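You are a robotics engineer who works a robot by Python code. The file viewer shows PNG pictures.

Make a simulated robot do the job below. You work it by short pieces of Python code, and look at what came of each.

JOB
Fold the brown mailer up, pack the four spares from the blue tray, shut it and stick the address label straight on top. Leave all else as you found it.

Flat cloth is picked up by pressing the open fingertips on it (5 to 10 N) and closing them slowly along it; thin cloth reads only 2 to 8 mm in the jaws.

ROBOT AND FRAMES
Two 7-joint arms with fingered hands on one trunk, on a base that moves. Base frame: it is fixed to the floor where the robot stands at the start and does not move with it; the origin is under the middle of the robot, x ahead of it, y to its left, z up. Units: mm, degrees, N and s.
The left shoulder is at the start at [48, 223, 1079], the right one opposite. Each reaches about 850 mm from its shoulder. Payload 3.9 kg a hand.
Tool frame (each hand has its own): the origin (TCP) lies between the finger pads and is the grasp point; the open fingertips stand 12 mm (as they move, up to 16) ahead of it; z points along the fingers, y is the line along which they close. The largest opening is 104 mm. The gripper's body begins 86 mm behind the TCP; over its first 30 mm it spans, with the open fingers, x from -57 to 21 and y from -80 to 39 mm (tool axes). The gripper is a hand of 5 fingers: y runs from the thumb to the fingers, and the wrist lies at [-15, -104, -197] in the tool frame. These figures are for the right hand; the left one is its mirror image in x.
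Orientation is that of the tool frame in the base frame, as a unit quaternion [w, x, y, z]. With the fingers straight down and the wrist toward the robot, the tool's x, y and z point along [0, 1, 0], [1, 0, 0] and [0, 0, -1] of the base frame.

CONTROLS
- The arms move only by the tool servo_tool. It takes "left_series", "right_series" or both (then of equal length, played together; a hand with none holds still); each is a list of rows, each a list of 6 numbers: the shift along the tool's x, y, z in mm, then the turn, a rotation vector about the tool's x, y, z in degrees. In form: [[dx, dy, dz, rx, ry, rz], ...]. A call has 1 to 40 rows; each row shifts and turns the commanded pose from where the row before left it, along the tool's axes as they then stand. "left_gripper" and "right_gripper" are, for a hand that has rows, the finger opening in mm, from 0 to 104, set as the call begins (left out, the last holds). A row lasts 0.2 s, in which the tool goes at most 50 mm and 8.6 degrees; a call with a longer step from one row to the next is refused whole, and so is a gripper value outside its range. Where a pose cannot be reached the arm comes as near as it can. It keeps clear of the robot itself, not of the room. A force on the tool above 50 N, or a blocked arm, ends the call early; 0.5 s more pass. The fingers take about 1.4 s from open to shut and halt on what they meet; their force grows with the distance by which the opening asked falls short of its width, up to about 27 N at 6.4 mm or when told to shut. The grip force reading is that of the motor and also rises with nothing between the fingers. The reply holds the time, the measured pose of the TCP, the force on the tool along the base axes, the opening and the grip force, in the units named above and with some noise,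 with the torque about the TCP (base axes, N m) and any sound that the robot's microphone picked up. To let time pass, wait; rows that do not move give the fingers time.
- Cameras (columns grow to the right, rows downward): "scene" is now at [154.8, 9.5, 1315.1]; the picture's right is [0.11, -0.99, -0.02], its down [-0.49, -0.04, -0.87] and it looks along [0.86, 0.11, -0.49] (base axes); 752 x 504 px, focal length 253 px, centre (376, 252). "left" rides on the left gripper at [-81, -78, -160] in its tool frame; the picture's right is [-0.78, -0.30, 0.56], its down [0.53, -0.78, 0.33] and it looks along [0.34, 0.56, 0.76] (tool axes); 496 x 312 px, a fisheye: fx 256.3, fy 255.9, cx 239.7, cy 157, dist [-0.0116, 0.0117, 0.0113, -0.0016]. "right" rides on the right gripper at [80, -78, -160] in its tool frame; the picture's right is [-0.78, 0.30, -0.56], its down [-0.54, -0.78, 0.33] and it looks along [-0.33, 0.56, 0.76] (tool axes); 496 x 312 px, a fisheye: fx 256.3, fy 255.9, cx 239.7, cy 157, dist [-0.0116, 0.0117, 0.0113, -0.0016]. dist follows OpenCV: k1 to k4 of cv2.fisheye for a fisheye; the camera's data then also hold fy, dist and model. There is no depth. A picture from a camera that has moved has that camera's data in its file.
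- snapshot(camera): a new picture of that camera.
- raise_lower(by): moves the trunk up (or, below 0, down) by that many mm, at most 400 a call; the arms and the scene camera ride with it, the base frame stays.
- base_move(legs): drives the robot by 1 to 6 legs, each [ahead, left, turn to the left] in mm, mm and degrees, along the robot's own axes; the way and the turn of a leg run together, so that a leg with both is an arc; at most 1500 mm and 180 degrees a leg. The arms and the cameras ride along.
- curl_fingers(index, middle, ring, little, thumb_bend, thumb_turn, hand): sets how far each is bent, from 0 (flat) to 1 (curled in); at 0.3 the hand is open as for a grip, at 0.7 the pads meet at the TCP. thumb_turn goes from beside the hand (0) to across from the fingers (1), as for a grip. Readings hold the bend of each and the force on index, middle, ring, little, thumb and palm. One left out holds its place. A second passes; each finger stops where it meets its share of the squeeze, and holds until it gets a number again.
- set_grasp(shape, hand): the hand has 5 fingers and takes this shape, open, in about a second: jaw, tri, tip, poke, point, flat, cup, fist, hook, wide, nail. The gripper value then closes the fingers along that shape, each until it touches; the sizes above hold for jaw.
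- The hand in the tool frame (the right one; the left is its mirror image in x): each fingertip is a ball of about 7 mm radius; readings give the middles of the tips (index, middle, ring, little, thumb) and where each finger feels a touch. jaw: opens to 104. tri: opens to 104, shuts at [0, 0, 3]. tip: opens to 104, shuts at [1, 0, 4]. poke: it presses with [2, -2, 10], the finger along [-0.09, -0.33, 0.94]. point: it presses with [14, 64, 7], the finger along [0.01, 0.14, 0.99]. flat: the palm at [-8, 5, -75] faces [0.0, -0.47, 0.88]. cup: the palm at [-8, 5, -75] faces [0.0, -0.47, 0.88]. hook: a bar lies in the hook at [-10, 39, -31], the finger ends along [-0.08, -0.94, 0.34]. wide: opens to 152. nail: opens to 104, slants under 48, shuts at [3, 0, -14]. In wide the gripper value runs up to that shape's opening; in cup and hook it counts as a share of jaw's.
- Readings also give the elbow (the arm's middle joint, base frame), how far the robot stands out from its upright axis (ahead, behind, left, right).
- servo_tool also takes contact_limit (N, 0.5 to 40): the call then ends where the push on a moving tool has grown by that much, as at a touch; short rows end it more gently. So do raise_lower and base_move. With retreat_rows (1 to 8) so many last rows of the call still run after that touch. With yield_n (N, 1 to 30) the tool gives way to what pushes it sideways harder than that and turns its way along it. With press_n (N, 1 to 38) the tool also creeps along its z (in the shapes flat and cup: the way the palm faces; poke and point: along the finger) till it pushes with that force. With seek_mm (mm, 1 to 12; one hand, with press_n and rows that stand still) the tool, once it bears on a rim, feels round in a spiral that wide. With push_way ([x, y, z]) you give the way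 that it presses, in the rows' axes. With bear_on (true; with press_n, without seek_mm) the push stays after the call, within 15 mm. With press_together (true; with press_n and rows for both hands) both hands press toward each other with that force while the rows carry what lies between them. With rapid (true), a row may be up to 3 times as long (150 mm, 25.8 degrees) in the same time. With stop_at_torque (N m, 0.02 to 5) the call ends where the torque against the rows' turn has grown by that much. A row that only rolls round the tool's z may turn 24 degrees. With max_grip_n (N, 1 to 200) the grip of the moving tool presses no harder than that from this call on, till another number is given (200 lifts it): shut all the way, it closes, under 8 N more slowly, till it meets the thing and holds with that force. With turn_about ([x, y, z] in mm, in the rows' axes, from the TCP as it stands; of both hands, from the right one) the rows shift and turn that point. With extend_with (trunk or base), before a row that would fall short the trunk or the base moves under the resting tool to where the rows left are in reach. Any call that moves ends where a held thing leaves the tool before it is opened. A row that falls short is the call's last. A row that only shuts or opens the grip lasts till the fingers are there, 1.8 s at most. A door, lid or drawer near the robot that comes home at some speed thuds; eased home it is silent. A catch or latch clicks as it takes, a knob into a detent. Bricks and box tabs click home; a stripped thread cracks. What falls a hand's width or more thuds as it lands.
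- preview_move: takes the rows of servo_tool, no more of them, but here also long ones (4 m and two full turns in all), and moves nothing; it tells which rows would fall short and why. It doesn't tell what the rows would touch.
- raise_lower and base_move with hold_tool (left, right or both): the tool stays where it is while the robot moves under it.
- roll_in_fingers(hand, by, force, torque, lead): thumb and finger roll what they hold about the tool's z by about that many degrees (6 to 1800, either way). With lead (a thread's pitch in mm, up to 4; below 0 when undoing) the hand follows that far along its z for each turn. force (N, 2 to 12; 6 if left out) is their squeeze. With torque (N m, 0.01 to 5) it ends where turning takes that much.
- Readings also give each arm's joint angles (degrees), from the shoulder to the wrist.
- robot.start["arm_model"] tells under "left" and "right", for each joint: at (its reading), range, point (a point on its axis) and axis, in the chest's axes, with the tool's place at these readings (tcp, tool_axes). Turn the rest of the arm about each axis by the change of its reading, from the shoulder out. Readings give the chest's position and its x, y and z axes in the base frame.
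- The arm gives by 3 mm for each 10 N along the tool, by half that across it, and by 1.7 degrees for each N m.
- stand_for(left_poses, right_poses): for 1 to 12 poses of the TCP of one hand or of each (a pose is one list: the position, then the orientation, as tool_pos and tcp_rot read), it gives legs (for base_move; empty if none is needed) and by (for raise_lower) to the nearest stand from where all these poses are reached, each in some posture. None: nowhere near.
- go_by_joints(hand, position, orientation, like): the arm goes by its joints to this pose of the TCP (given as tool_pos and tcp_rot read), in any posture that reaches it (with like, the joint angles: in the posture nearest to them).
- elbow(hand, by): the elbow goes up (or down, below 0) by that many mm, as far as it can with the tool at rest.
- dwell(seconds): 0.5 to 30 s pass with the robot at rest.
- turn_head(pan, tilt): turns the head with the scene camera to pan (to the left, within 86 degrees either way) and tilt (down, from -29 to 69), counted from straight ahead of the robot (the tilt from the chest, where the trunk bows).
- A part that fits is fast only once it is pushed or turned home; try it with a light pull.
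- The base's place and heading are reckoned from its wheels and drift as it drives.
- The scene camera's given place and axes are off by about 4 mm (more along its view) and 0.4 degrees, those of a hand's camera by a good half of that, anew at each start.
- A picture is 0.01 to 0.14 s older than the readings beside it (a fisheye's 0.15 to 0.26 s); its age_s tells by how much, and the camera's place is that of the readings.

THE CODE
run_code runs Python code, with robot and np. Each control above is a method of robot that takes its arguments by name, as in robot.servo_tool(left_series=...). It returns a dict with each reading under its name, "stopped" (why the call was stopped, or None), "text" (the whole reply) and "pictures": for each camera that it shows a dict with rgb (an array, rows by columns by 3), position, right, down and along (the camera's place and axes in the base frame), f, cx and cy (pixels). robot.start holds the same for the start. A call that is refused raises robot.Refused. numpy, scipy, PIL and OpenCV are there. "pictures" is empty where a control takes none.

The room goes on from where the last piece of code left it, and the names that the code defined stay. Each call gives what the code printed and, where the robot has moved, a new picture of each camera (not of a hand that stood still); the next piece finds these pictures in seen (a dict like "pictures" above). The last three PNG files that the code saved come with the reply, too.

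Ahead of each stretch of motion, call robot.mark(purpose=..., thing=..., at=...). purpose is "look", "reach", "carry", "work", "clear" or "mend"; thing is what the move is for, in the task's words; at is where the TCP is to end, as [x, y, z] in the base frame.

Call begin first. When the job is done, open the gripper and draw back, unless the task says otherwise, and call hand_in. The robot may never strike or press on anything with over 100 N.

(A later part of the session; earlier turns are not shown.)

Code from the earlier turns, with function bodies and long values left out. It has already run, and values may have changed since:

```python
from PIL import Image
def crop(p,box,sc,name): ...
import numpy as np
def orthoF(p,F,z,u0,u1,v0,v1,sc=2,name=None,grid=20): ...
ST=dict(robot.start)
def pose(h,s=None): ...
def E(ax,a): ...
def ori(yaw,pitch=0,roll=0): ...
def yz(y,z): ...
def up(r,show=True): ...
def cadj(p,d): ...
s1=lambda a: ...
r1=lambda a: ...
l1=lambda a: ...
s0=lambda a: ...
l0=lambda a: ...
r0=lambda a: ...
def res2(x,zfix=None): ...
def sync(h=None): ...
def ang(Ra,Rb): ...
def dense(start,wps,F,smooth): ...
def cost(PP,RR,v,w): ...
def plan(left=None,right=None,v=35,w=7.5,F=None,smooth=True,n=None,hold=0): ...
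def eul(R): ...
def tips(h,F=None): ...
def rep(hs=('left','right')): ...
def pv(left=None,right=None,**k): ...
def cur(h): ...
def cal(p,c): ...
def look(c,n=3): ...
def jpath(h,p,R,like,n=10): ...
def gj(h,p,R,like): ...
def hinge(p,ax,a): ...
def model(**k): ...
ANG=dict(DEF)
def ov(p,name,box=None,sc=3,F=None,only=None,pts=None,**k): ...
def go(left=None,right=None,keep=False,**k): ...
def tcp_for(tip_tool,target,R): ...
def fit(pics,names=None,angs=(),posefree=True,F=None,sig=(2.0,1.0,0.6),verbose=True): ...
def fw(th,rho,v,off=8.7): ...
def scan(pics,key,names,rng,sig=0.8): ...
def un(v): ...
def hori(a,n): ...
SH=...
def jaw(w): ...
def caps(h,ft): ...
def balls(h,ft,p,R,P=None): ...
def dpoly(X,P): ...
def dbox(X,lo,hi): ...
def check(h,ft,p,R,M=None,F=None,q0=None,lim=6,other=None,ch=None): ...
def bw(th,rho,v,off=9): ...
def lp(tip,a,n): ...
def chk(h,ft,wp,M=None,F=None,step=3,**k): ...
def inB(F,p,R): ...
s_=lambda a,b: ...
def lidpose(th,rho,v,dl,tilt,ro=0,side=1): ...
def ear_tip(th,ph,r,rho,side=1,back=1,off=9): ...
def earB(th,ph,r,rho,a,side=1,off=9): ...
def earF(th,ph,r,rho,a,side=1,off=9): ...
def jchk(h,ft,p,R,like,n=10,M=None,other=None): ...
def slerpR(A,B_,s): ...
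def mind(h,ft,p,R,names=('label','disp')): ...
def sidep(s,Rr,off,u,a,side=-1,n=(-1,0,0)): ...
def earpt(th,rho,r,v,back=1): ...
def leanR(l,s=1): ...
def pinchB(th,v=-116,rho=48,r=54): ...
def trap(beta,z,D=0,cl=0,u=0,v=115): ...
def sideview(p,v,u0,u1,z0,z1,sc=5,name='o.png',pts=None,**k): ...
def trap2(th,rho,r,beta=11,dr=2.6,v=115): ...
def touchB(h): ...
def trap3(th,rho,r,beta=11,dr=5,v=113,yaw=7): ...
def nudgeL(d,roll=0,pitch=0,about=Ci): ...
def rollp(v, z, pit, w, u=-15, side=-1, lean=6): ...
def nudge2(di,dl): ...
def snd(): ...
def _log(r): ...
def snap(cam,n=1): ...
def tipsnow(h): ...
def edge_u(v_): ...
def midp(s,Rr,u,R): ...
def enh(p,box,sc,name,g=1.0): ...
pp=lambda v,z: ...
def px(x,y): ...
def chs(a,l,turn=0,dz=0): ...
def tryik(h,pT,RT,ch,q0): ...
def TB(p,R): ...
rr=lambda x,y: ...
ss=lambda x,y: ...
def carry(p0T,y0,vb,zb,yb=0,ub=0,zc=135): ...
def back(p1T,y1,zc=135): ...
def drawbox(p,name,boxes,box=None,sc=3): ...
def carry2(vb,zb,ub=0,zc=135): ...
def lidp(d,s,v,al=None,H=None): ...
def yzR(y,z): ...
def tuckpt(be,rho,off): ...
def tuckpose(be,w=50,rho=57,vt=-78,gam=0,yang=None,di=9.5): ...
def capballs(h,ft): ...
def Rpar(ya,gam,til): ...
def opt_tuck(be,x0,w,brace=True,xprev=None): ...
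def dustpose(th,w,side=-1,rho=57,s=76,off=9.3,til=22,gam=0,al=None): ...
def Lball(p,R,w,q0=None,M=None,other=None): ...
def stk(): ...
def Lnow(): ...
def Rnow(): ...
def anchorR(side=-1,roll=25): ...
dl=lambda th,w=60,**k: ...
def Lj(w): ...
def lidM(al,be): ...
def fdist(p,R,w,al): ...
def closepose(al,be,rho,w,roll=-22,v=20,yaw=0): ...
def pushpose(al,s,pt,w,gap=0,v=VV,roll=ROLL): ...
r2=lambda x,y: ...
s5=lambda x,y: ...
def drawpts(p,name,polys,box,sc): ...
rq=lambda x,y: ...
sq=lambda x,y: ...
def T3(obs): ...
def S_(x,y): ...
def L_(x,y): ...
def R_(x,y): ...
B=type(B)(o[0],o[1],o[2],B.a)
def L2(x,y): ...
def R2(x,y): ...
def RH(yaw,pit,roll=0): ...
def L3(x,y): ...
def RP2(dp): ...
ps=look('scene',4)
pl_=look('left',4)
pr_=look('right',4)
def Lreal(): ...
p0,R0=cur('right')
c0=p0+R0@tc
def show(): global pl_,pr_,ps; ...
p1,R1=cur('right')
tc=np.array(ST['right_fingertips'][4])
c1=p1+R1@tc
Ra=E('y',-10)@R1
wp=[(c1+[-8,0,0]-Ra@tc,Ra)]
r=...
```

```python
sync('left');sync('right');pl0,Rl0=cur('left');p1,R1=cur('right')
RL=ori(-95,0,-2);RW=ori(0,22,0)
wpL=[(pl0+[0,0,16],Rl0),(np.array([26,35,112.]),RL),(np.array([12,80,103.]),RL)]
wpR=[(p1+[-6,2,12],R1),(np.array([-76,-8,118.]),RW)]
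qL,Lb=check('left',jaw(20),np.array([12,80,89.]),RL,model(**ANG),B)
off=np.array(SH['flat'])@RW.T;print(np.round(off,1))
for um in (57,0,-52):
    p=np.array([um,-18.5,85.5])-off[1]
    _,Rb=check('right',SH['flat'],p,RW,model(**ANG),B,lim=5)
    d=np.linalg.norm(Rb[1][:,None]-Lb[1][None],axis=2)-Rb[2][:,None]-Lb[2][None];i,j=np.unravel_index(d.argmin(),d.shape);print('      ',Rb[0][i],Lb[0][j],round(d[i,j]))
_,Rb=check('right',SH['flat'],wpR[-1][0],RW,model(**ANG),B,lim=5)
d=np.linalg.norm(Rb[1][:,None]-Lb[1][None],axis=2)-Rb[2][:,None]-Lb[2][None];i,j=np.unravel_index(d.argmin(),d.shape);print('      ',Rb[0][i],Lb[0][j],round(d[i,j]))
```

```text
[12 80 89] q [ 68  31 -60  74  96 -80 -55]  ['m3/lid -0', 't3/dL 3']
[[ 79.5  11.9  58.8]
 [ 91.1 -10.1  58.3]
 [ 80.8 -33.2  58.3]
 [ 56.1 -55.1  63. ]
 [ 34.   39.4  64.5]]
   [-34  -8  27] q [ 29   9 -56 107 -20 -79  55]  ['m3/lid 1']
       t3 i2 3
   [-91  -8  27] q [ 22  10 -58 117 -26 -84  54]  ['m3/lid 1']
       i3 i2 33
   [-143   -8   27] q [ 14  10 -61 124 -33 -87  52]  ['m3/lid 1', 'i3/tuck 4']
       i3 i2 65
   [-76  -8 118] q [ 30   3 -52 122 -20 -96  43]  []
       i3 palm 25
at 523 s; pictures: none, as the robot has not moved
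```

```python
wpL=[(pl0+[0,0,16],Rl0),(np.array([38,35,112.]),RL),(np.array([34,81,104.]),RL)]
robot.mark(purpose="reach",thing="brown mailer",at=B.w(np.array([34,81,89.])).tolist())
r=go(left=wpL,right=wpR,v=18,w=5,F=B,keep=True,lg=44,quiet=True);print(r['stopped'],np.round(tips('left'),1))
if not r['stopped']:
    r=go(left=[(np.array([34,81,100.]),RL)],v=6,F=B,hold=7,press_n=22,bear_on=True,keep=True,lg=20,push_way=(RL.T@[0,0,-1.]).tolist())
    print(r['stopped'],snd(),touchB('left'))
    robot.mark(purpose="reach",thing="address label",at=B.w(np.array([-34,-8,27.])).tolist())
    r=robot.set_grasp(shape='flat',hand='right');up(r,False);print(r['stopped'],ST['right_fingertips'],np.round(tips('right'),1))
ps=look('scene',4); pl_=look('left',4);pr_=look('right',4)
orthoF(pl_,B,78,-100,100,-150,150,3.6,'o.png',grid=20);
```

```text
None [[ 25.7  52.4  89.2]
 [ 41.8  50.7  88.5]
 [ 59.   48.7  91.7]
 [ 73.9  45.4 102.5]
 [ 36.6 110.   90.4]]
t 528.2 stopped: None
  ! left_mean force: [0.13, 0.75, 10.97]
  ! left_touch: [[-2.6, 15.3, 10.8], [15.1, 12.0, 10.3], -, -, [-2.7, -17.3, 11.1]]
  ! right_mean force: [0.12, 0.06, 0.05]
left tcp [33.4 78.8 88.7] ypr [-95.1   0.   -2.2] err [ -0.6  -2.2 -11.3] 0.2 F [ 1.5  0.3 21.9] w 20.2 ff [6.5, 7.3, 0.0, 0.0, 7.7, 0.0]
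   idx [26.4 65.  86.7] mid [43.2 63.1 85.4] thumb [34.7 93.5 87. ] q [ 68  27 -56  67  94 -83 -59]
None [] [[29.1, 63.8, 78.0], [47.0, 65.6, 77.8], None, None, [31.9, 96.3, 77.7]]
None [[11.0, 94.9, -22.2], [-11.5, 103.0, -15.9], [-32.2, 90.3, -16.2], [-54.0, 70.4, -31.6], [44.4, 54.7, -47.4]] [[  2.6   3.3 173.2]
 [ 12.6 -19.2 170.4]
 [  0.8 -39.9 165.9]
 [-23.4 -61.8 172.7]
 [-44.2  36.5 181.5]]
at 529 s; pictures: scene, right, left, o.png
```

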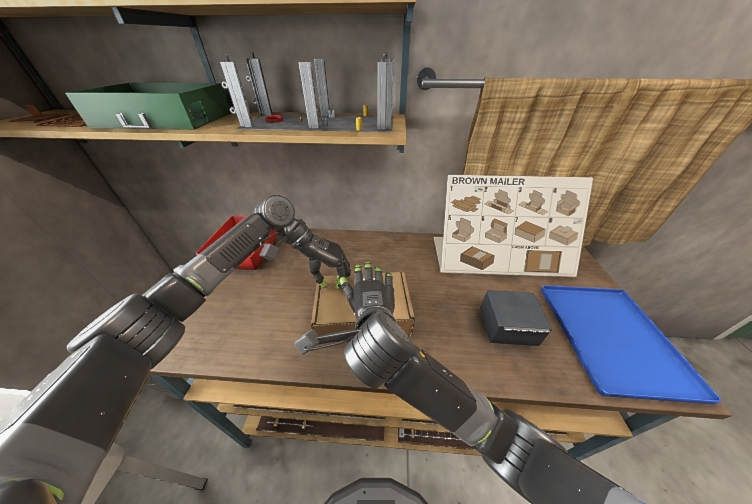

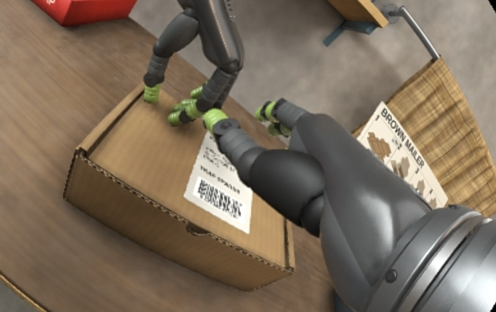

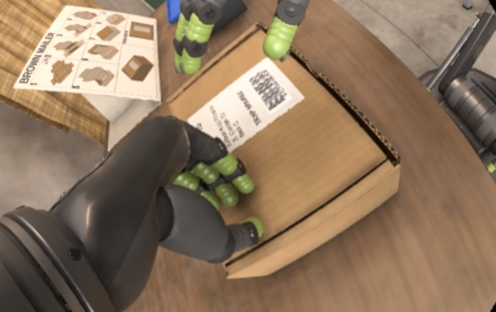

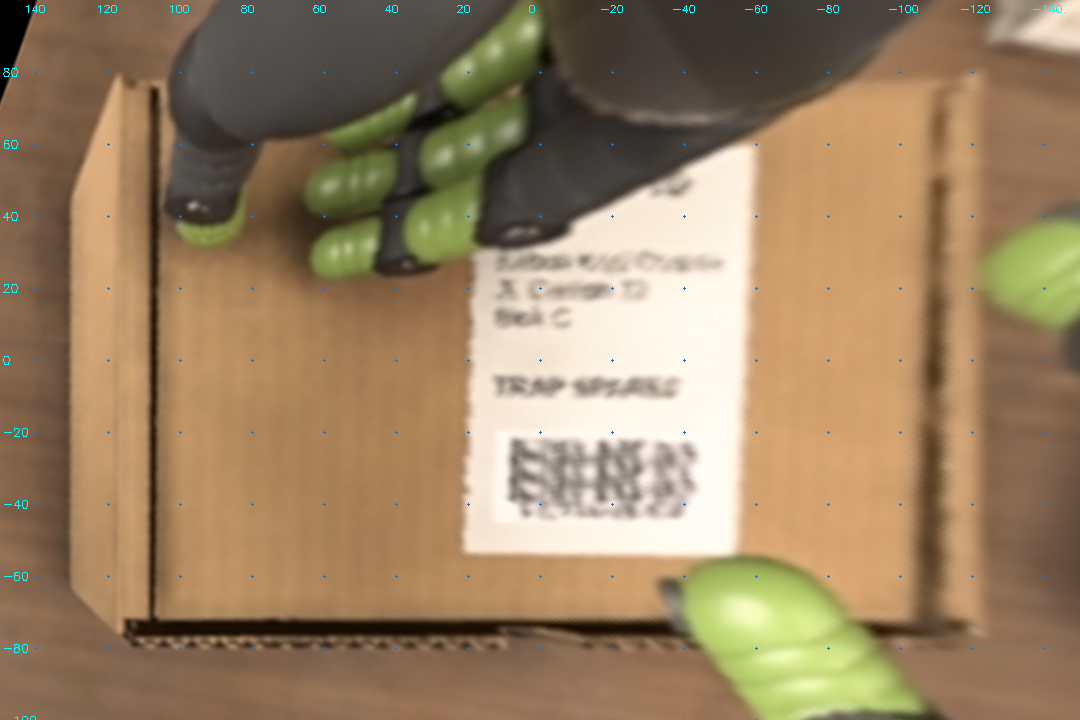

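```python
sync('right')
off=np.array(SH['flat'])@RW.T
pS=np.array([56,-19,85.5])-off[1]
wp=[(np.array([-48,-9,78.]),RW),(pS+[0,0,13],RW)]
chk('right',SH['flat'],wp,step=1,lim=5,other=Lreal())
r=go(right=wp,v=20,w=5,F=B,keep=True,hold=1,quiet=True);print(r['stopped'],B.l(pose('right')[0]),ST['right_fingertips'],np.round(tips('right'),1),ST['right_finger forces'])
ps=look('scene',4); pl_=look('left',4);pr_=look('right',4)
crop(pl_,(150,20,400,240),4,'l.png')
```

```text
[-58  -9  95] q [ 30   5 -52 117 -19 -91  46]  ['i3/other.i1 20']
   [-44  -9  69] q [ 28   6 -52 113 -20 -85  48]  ['i3/other.m1 11']
   [-35  -9  40] q [ 27   7 -53 109 -21 -80  50]  ['t3/other.i2 11']
None [-34.6  -7.7  41.8] [[12.5, 96.3, -25.1], [-11.5, 105.8, -19.2], [-31.3, 96.8, -24.7], [-54.9, 75.6, -35.7], [40.4, 56.0, -46.5]] [[ 45.3   5.  101.1]
 [ 56.4 -18.9  99.2]
 [ 46.1 -38.8 100.9]
 [ 22.4 -62.5 103.2]
 [ -0.2  32.8 105.9]] [0.0, 0.0, 0.0, 0.0, 0.0, 0.0]
at 532 s; pictures: scene, right, l.png
```

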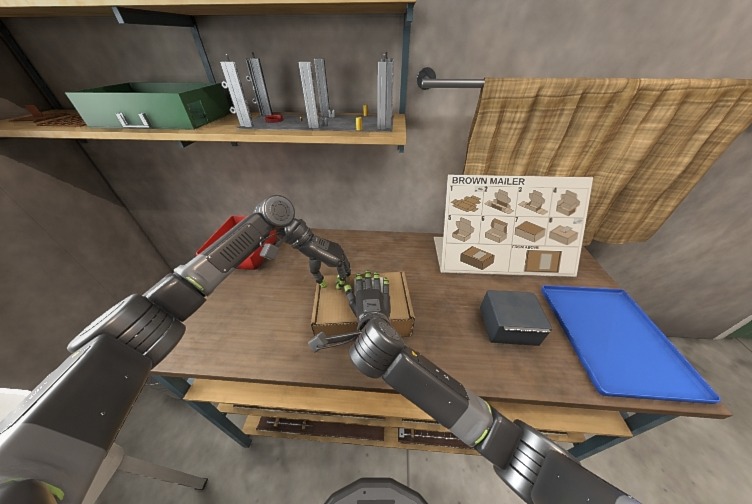

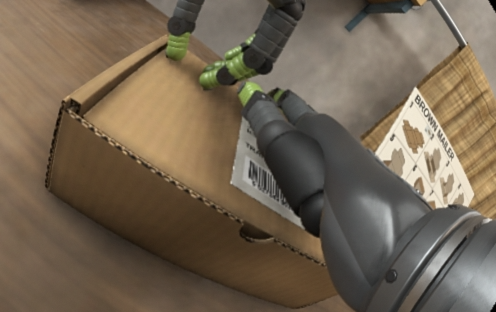

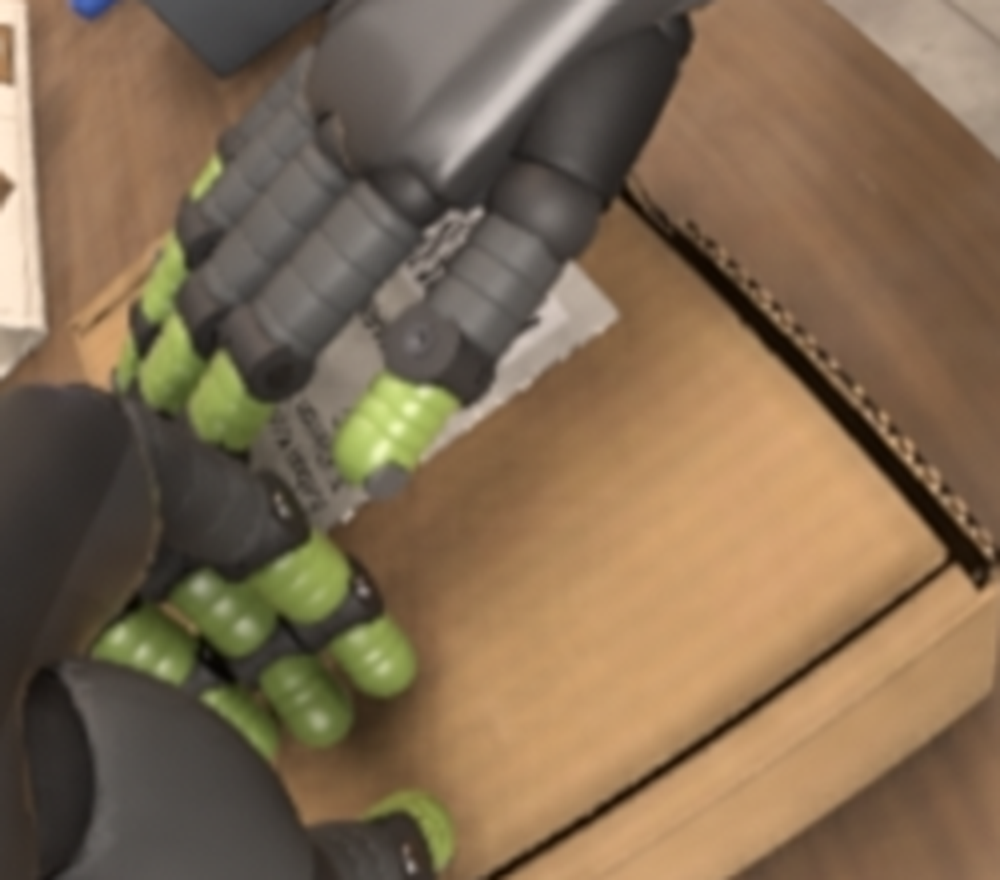

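```python
p1,R1=cur('right');pw=(RW.T@[0,0,-1.]).tolist()
robot.mark(purpose="work",thing="address label",at=B.w(pS+[-107,0,0]).tolist())
r=go(right=[(p1+[0,0,-8],RW)],v=8,F=B,hold=5,press_n=14,bear_on=True,keep=True,push_way=pw,quiet=True)
print(r['stopped'],ST['right_wrist_force'],ST['right_finger forces'],touchB('right'),np.round(tips('right'),1))
```

```text
None [0.3, 0.6, 14.2] [4.6, 4.3, 4.3, 0.3, 0.1, 0.1] [[46.6, 3.6, 79.7], [57.5, -18.4, 79.3], [48.9, -41.5, 79.8], [21.7, -63.4, 78.2], None] [[ 46.1   3.8  84. ]
 [ 58.1 -18.9  84.1]
 [ 47.8 -41.5  82.9]
 [ 21.4 -63.2  82.9]
 [  0.3  32.3  85. ]]
at 534 s; pictures: scene, right
```

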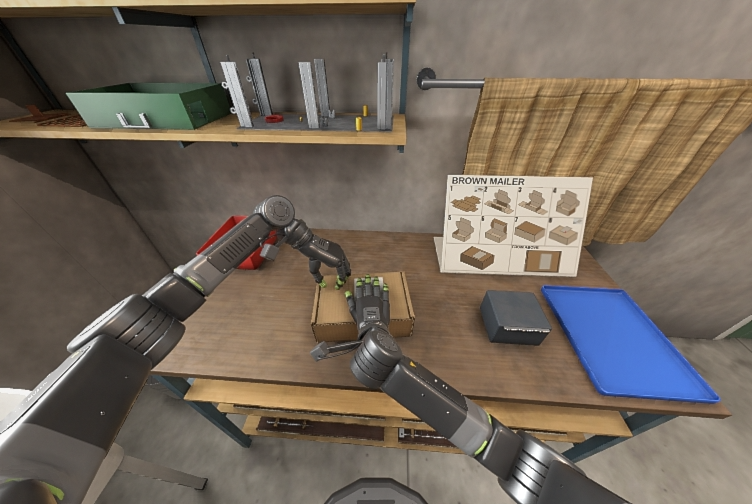

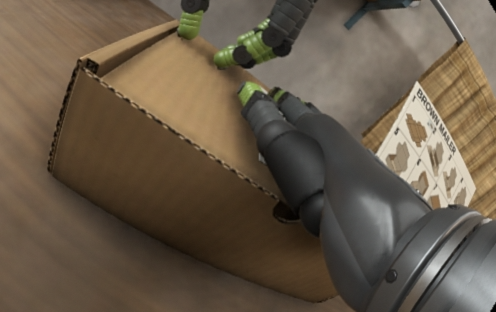

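```python
sync('right');p1,R1=cur('right')
r=go(right=[(p1+[-28,0,0],R1)],v=5.6,F=B,press_n=14,bear_on=True,keep=True,push_way=pw,quiet=True)
print(r['stopped'],ST['right_wrist_force'],ST['left_wrist_force'],ST['right_finger forces'],touchB('right'))
ps=look('scene',4); pl_=look('left',4)
orthoF(ps,B,78,-100,100,-150,150,3.6,'s.png',grid=20);
orthoF(pl_,B,78,-100,100,-150,150,3.6,'o.png',grid=20);
```

```text
None [9.4, 2.6, 14.6] [-2.9, 2.2, 22.2] [4.7, 6.1, 4.2, 0.0, 0.0, 0.0] [[21.3, 3.7, 77.8], [33.1, -18.4, 78.3], [22.1, -41.4, 78.0], None, None]
at 535 s; pictures: scene, right, s.png, o.png
```

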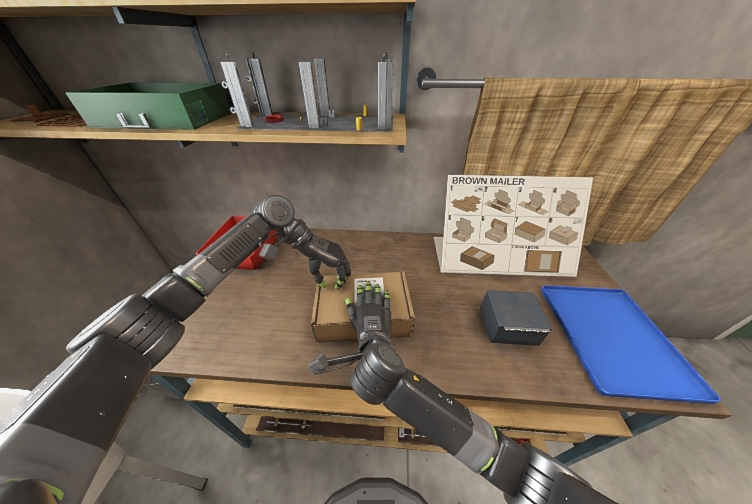

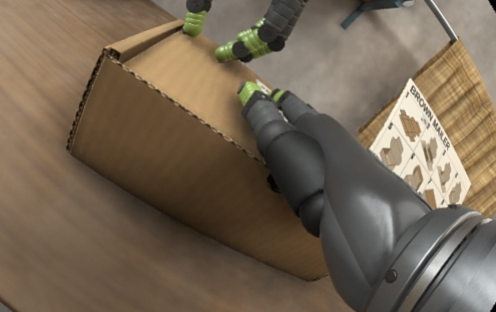

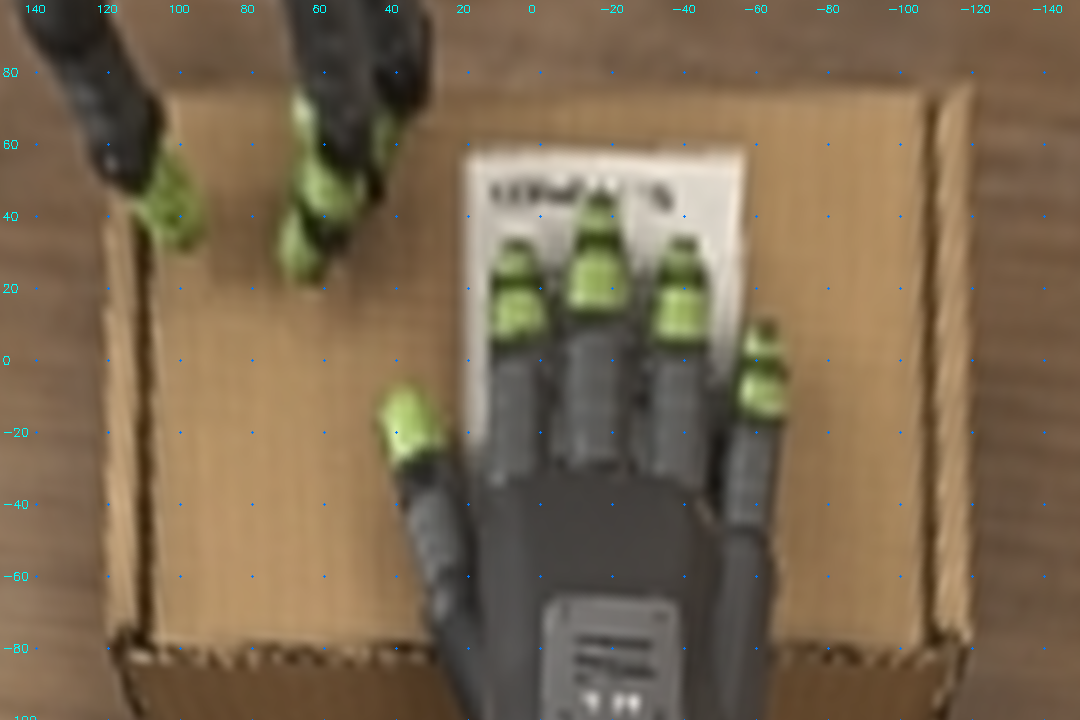

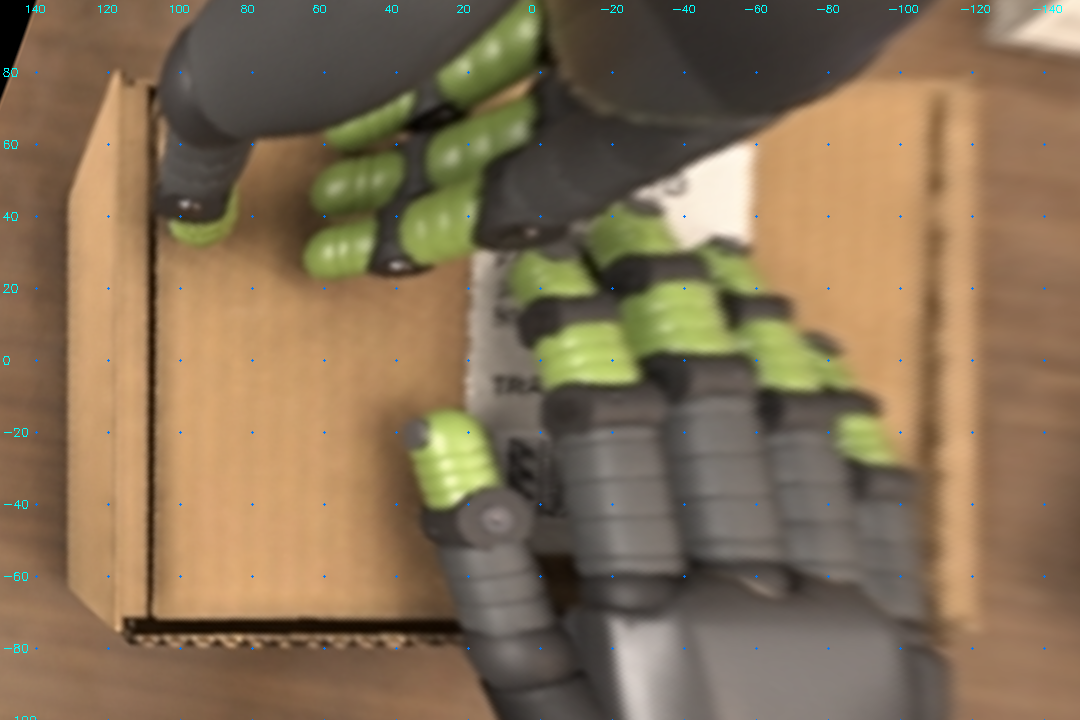

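```python
sync('right');p1,R1=cur('right')
r=go(right=[(p1+[-80,0,0],R1)],v=6,F=B,press_n=15,keep=True,push_way=pw,quiet=True,hold=1)
print(r['stopped'],snd(),ST['right_wrist_force'],ST['left_wrist_force'],ST['right_finger forces'],touchB('right'))
ps=look('scene',4); pl_=look('left',4)
orthoF(ps,B,78,-100,100,-150,150,3.6,'s.png',grid=20);
orthoF(pl_,B,78,-100,100,-150,150,3.6,'o.png',grid=20);
```

```text
None [] [3.4, 0.2, 13.2] [0.6, 1.7, 20.7] [2.7, 5.3, 3.8, 0.7, 0.1, 0.1] [[-59.1, 5.6, 74.6], [-46.2, -18.4, 75.3], [-57.9, -39.4, 75.4], [-80.9, -61.4, 77.1], None]
at 539 s; pictures: scene, right, s.png, o.png
```

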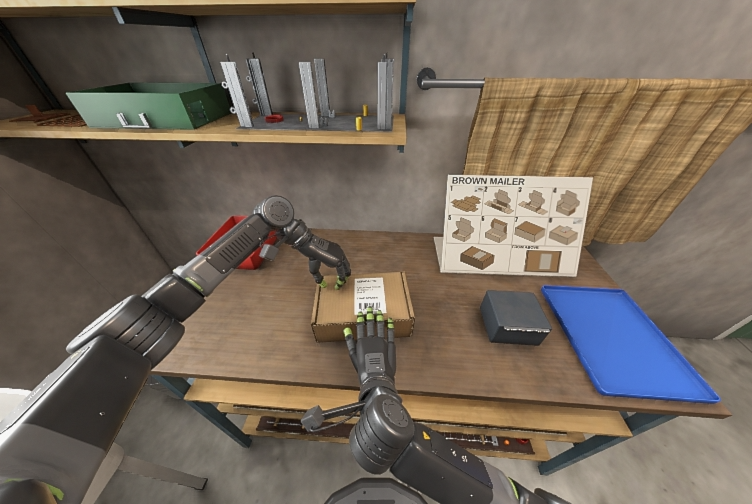

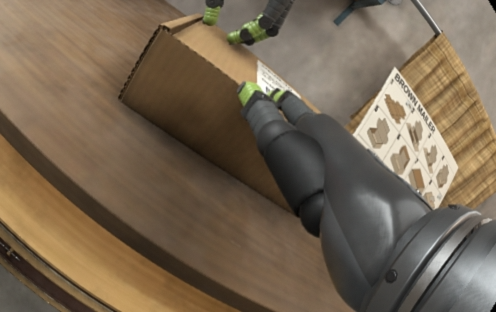

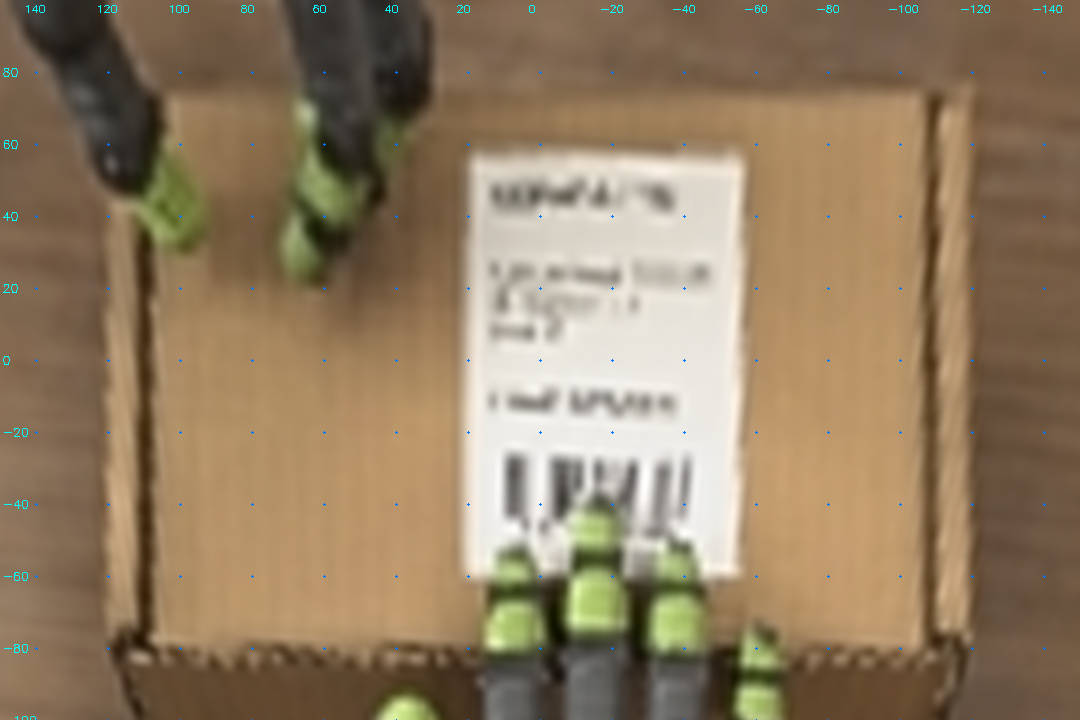

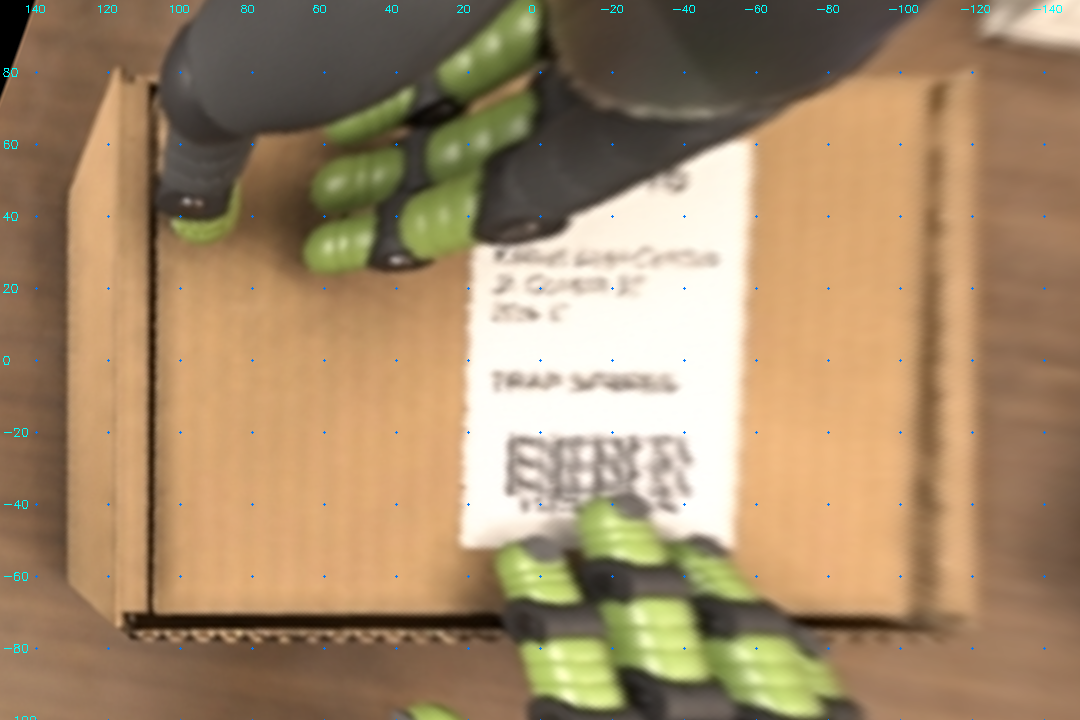

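```python
sync('left');sync('right');pl0,Rl0=cur('left');p1,R1=cur('right')
robot.mark(purpose="clear",thing="brown mailer",at=B.w(p1+[-55,-45,50]).tolist())
r=go(left=[(pl0+[0,0,28],Rl0),(np.array([0,150,160.]),ori(-65,0,-3))],right=[(p1+[0,0,22],R1),(p1+[-55,-45,50],R1)],v=16,w=5,F=B,keep=True,lg=70,quiet=True,hold=1)
print(r['stopped'],snd(),ST['right_finger forces'],ST['left_finger forces'],np.round(tips('left'),0),np.round(tips('right'),0))
ps=look('scene',6); pl_=look('left',5);pr_=look('right',5)
crop(ps,(295,255,430,355),7.5,'s.png')
crop(pl_,(200,0,460,260),4,'l.png')
crop(pr_,(90,0,350,200),4,'r.png')
```

```text
None [] [0.0, 0.0, 0.0, 0.1, 0.0, 0.1] [0.0, 0.0, 0.0, 0.0, 0.0, 0.0] [[ 15. 109. 143.]
 [ 30. 115. 142.]
 [ 46. 124. 143.]
 [ 61. 126. 157.]
 [-15. 188. 145.]] [[-114.  -43.  118.]
 [-102.  -65.  115.]
 [-114.  -86.  111.]
 [-137. -110.  120.]
 [-159.  -14.  123.]]
at 542 s; pictures: scene, right, left, s.png, l.png, r.png
```

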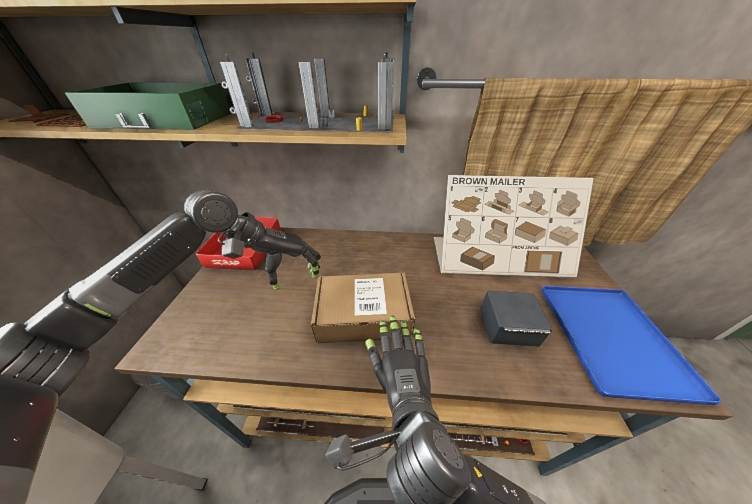

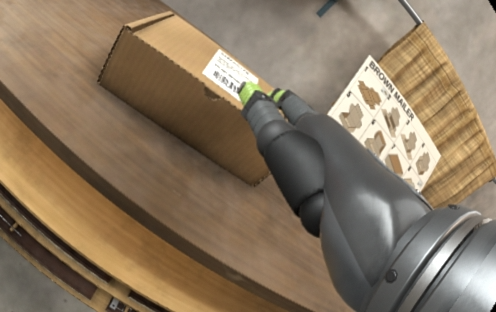

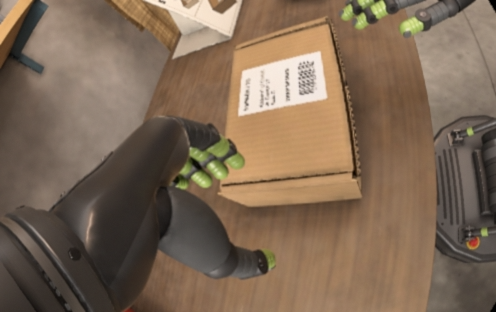

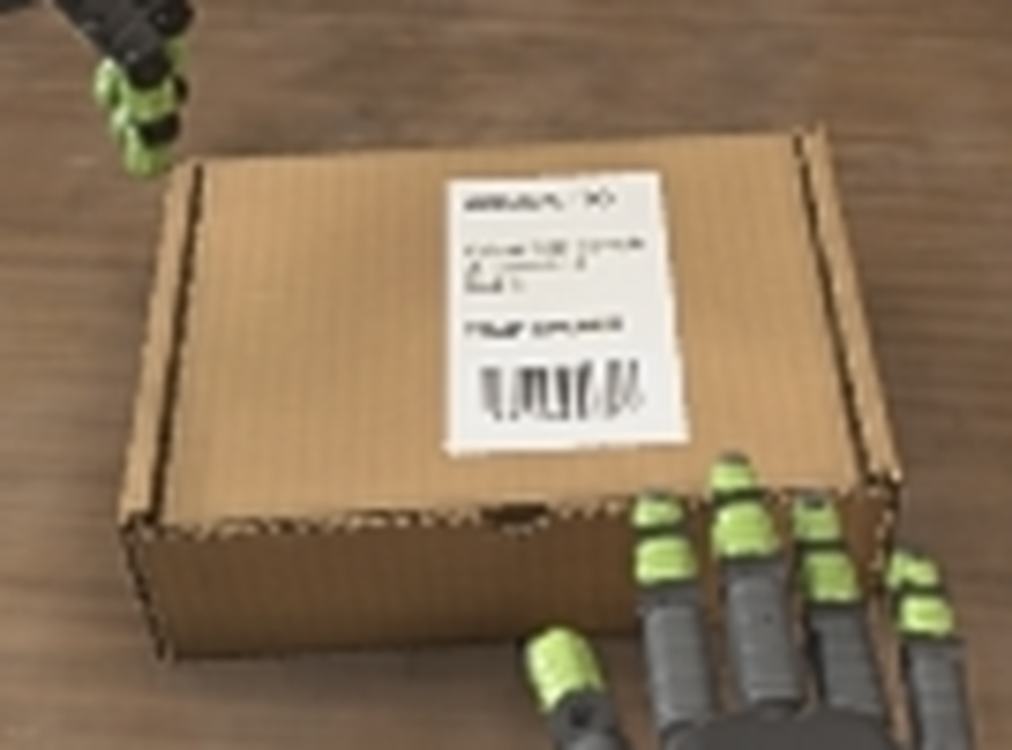

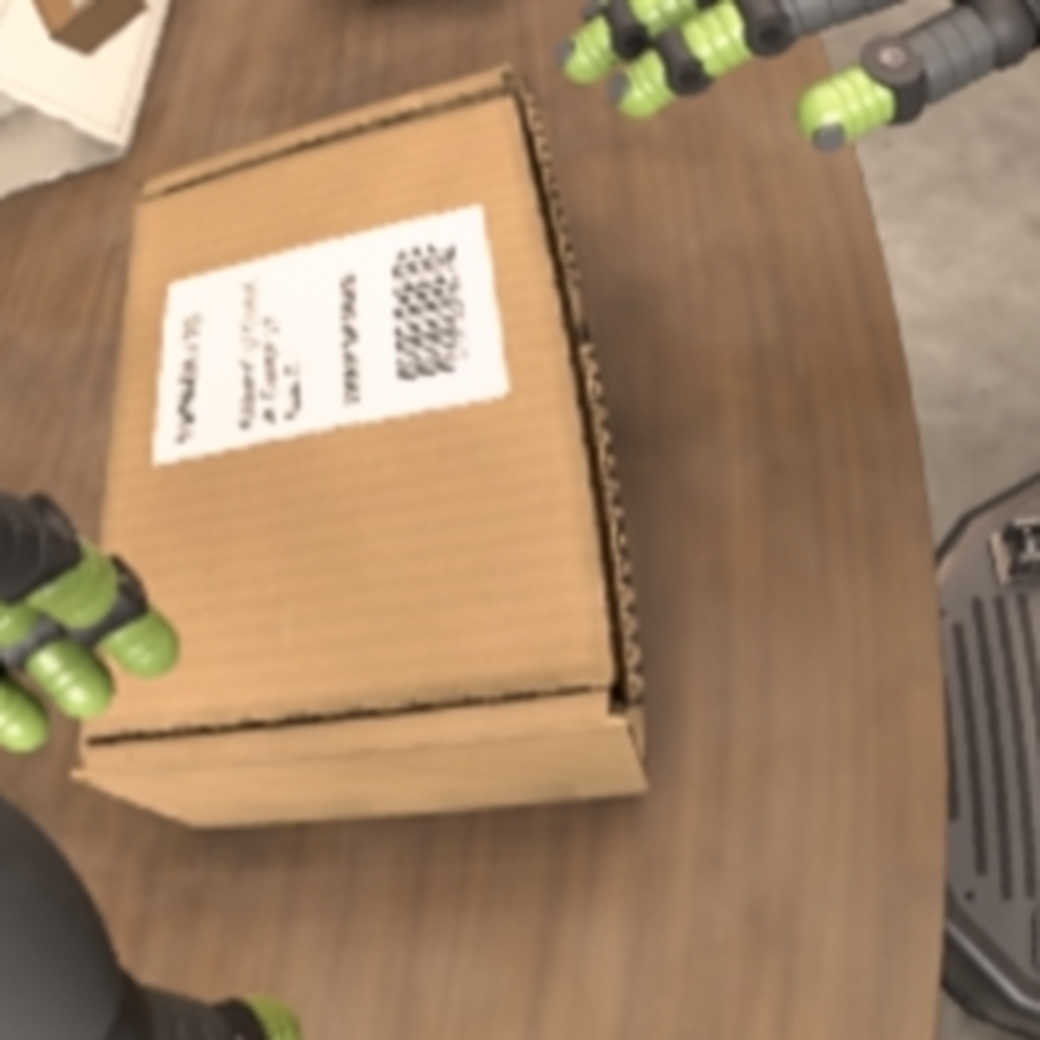

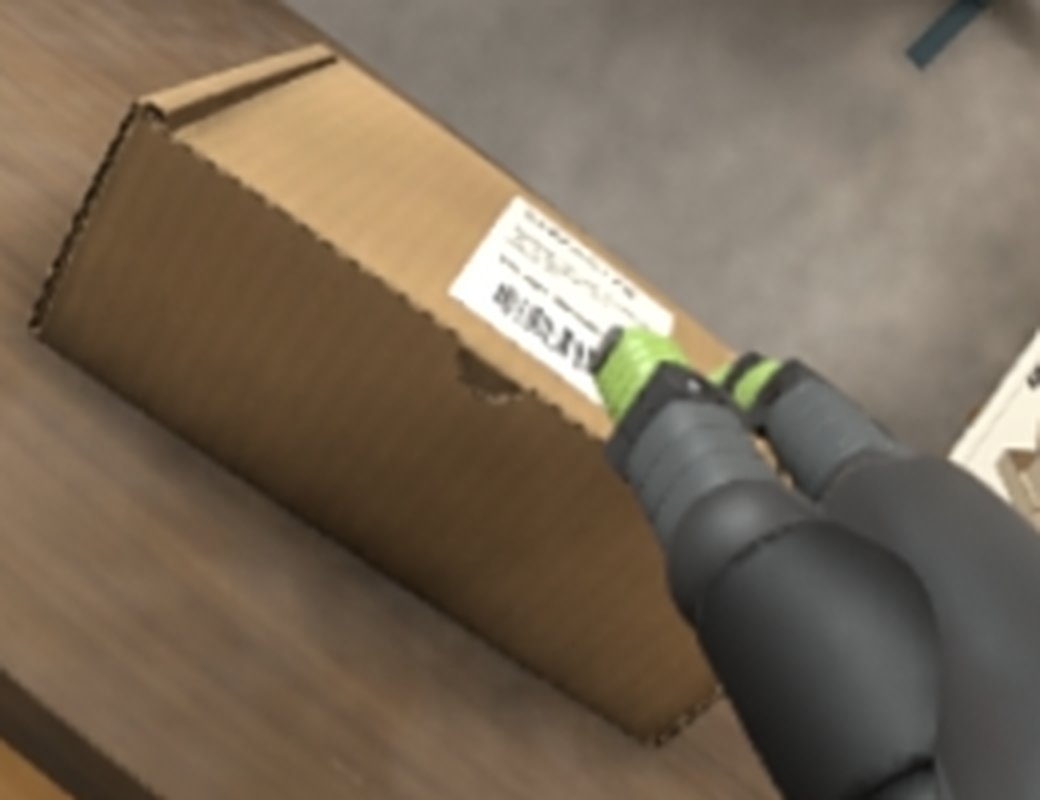

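```python
def S4(x,y): return (ps,295+x/7.5,255+y/7.5)
def L4(x,y): return (pl_,200+x/4,y/4)
def R4(x,y): return (pr_,90+x/4,y/4)
C={}
C['FL']=T3([S4(446,181),L4(152,466),R4(517,195)]);C['FR']=T3([S4(661,171),L4(169,284),R4(674,314)])
C['NL']=T3([S4(444,455),L4(511,393),R4(447,291)]);C['NR']=T3([S4(692,440),L4(484,203)])
for k,v in C.items(): print(k,v)
print('lid front left',T3([L4(611,686),R4(172,131)]),'wall top front left',T3([L4(636,708),R4(139,101)]))
o=orthoF(pl_,B,76,-100,100,-150,150,3.6,'o.png',grid=20)
s0=robot.start['pictures']['scene']['rgb']
Image.fromarray(np.vstack([s0,ps['rgb']])).save('cmp.png')
crop(ps,(430,165,600,285),6,'s.png')
```

```text
FL (array([59.7, 19.3, 77.7]), array([1.6, 0.8, 1.4]))
FR (array([ 58.5, -58. ,  78.1]), array([1.1, 0.7, 1.3]))
NL (array([-55.5,  20.3,  73.6]), array([2. , 1.4, 0.9]))
NR (array([-56.1, -56.9,  73.8]), array([0.6, 0.6]))
lid front left (array([-71.7, 107.8,  72.8]), array([0.3, 0.3])) wall top front left (array([-78.3, 116.9,  78. ]), array([1., 1.]))
at 542 s; pictures: o.png, cmp.png, s.png
```

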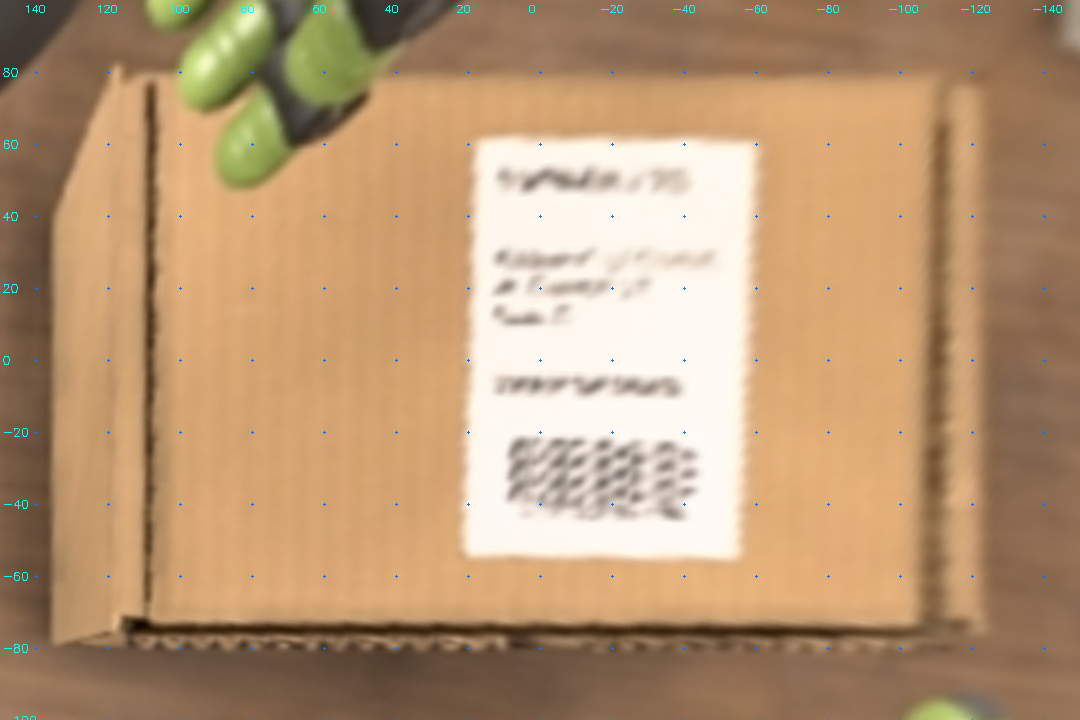

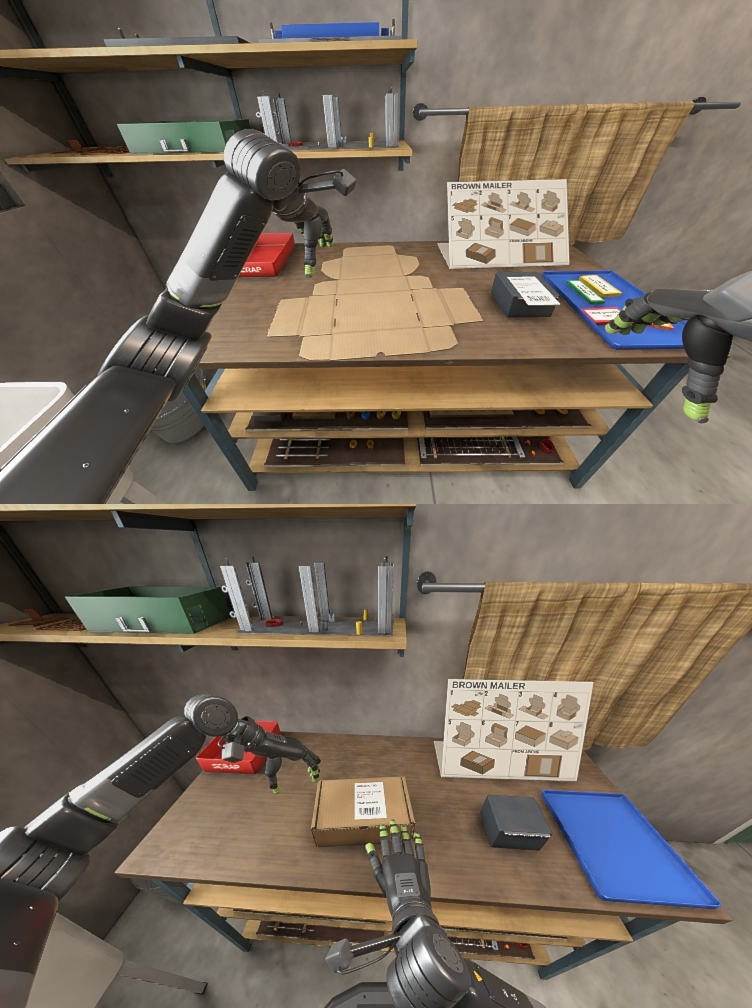

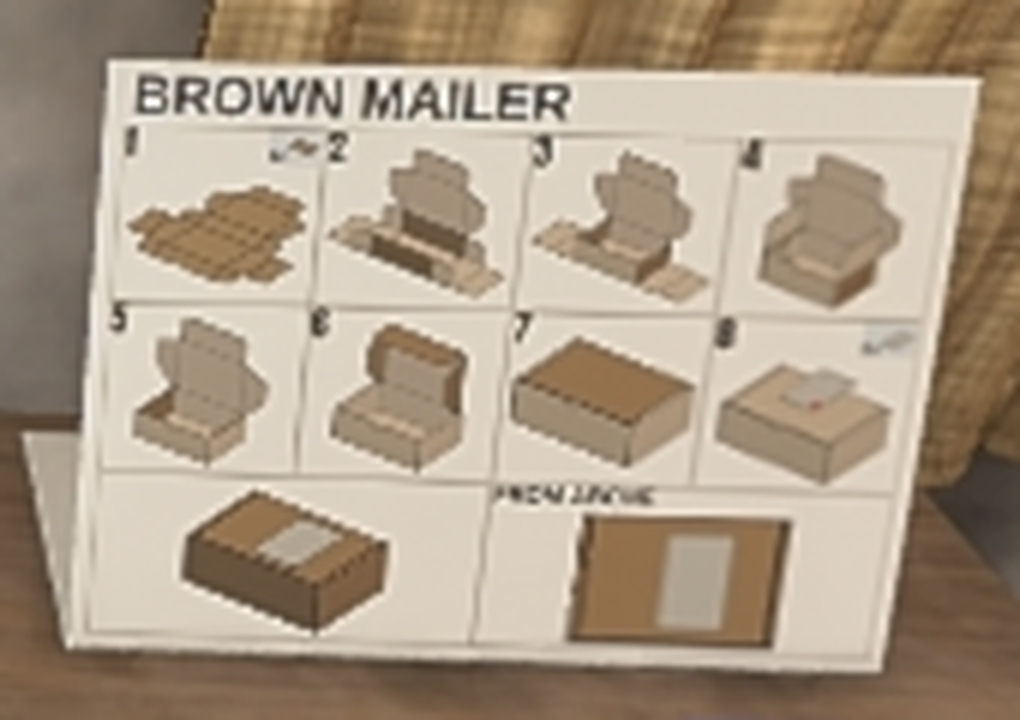

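```python
sync('left');sync('right');pl0,Rl0=cur('left');p1,R1=cur('right')
wl=[(pl0+[-50,70,60],ori(-50,5,0))];wr=[(p1+[-25,-110,85],ori(10,25,0))]
chk('left',jaw(90),wl,step=1,lim=20);chk('right',SH['flat'],wr,step=1,lim=20)
q=pv(left=wl,right=wr)
if 'every row is in reach' in q['text']:
    robot.mark(purpose="clear",thing="brown mailer",at=B.w(wr[0][0]).tolist())
    r=go(left=wl,right=wr,v=28,w=6,F=B,keep=True,lg=95,quiet=True,hold=1)
    print(r['stopped'],snd(),np.round(tips('left')),np.round(tips('right')))
ps=look('scene',6)
crop(ps,(295,255,430,355),7.5,'s.png')
```

```text
[-14 173 168] q [ 65  53 -51 101  89 -73 -15]  []
   [-30 196 188] q [ 65  61 -50 108  89 -70 -10]  []
   [-47 220 208] q [ 64  68 -48 114  90 -66  -5]  []
   [-199  -76   76] q [  4  18 -54 144 -33 -90  42] miss 3/0 []
   [-204  -98   93] q [  7  19 -54 144 -32 -91  42] miss 25/4 []
   [-209 -120  110] q [ 12  22 -56 144 -30 -94  44] miss 46/7 []
   [-214 -142  127] q [  20   25  -54  144  -19 -100   44] miss 67/10 []
   [-219 -164  144] q [  3  36  -7 144  38 -73  20] miss 68/15 []
[5, 5] right hand would fall short: row 1, 2, 3, 4, 5 (row 1: joint 4 at its end (1 is at the shoulder); short by 7.0 mm and 0.0 degrees; no clear posture reaches the last pose from here; it does with the base -141.0 mm ahead and 141.0 to the left; with extend_with the robot looks for a place from which the rows are in reach)
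left fingertips at the last pose, as now bent (base frame): [[642.0, 225.0, 1030.0], [652.0, 238.0, 1030.0], [661.0, 253.0, 1033.0], [671.0, 263.0, 1047.0], [576.0, 279.0, 1024.0]]
right fingertips at the last pose, as now bent (base frame): [[608.0, -117.0, 1031.0], [627.0, -133.0, 1030.0], [626.0, -156.0, 1025.0], [614.0, -187.0, 1032.0], [554.0, -109.0, 1034.0]]
at 542 s; pictures: scene, s.png
```

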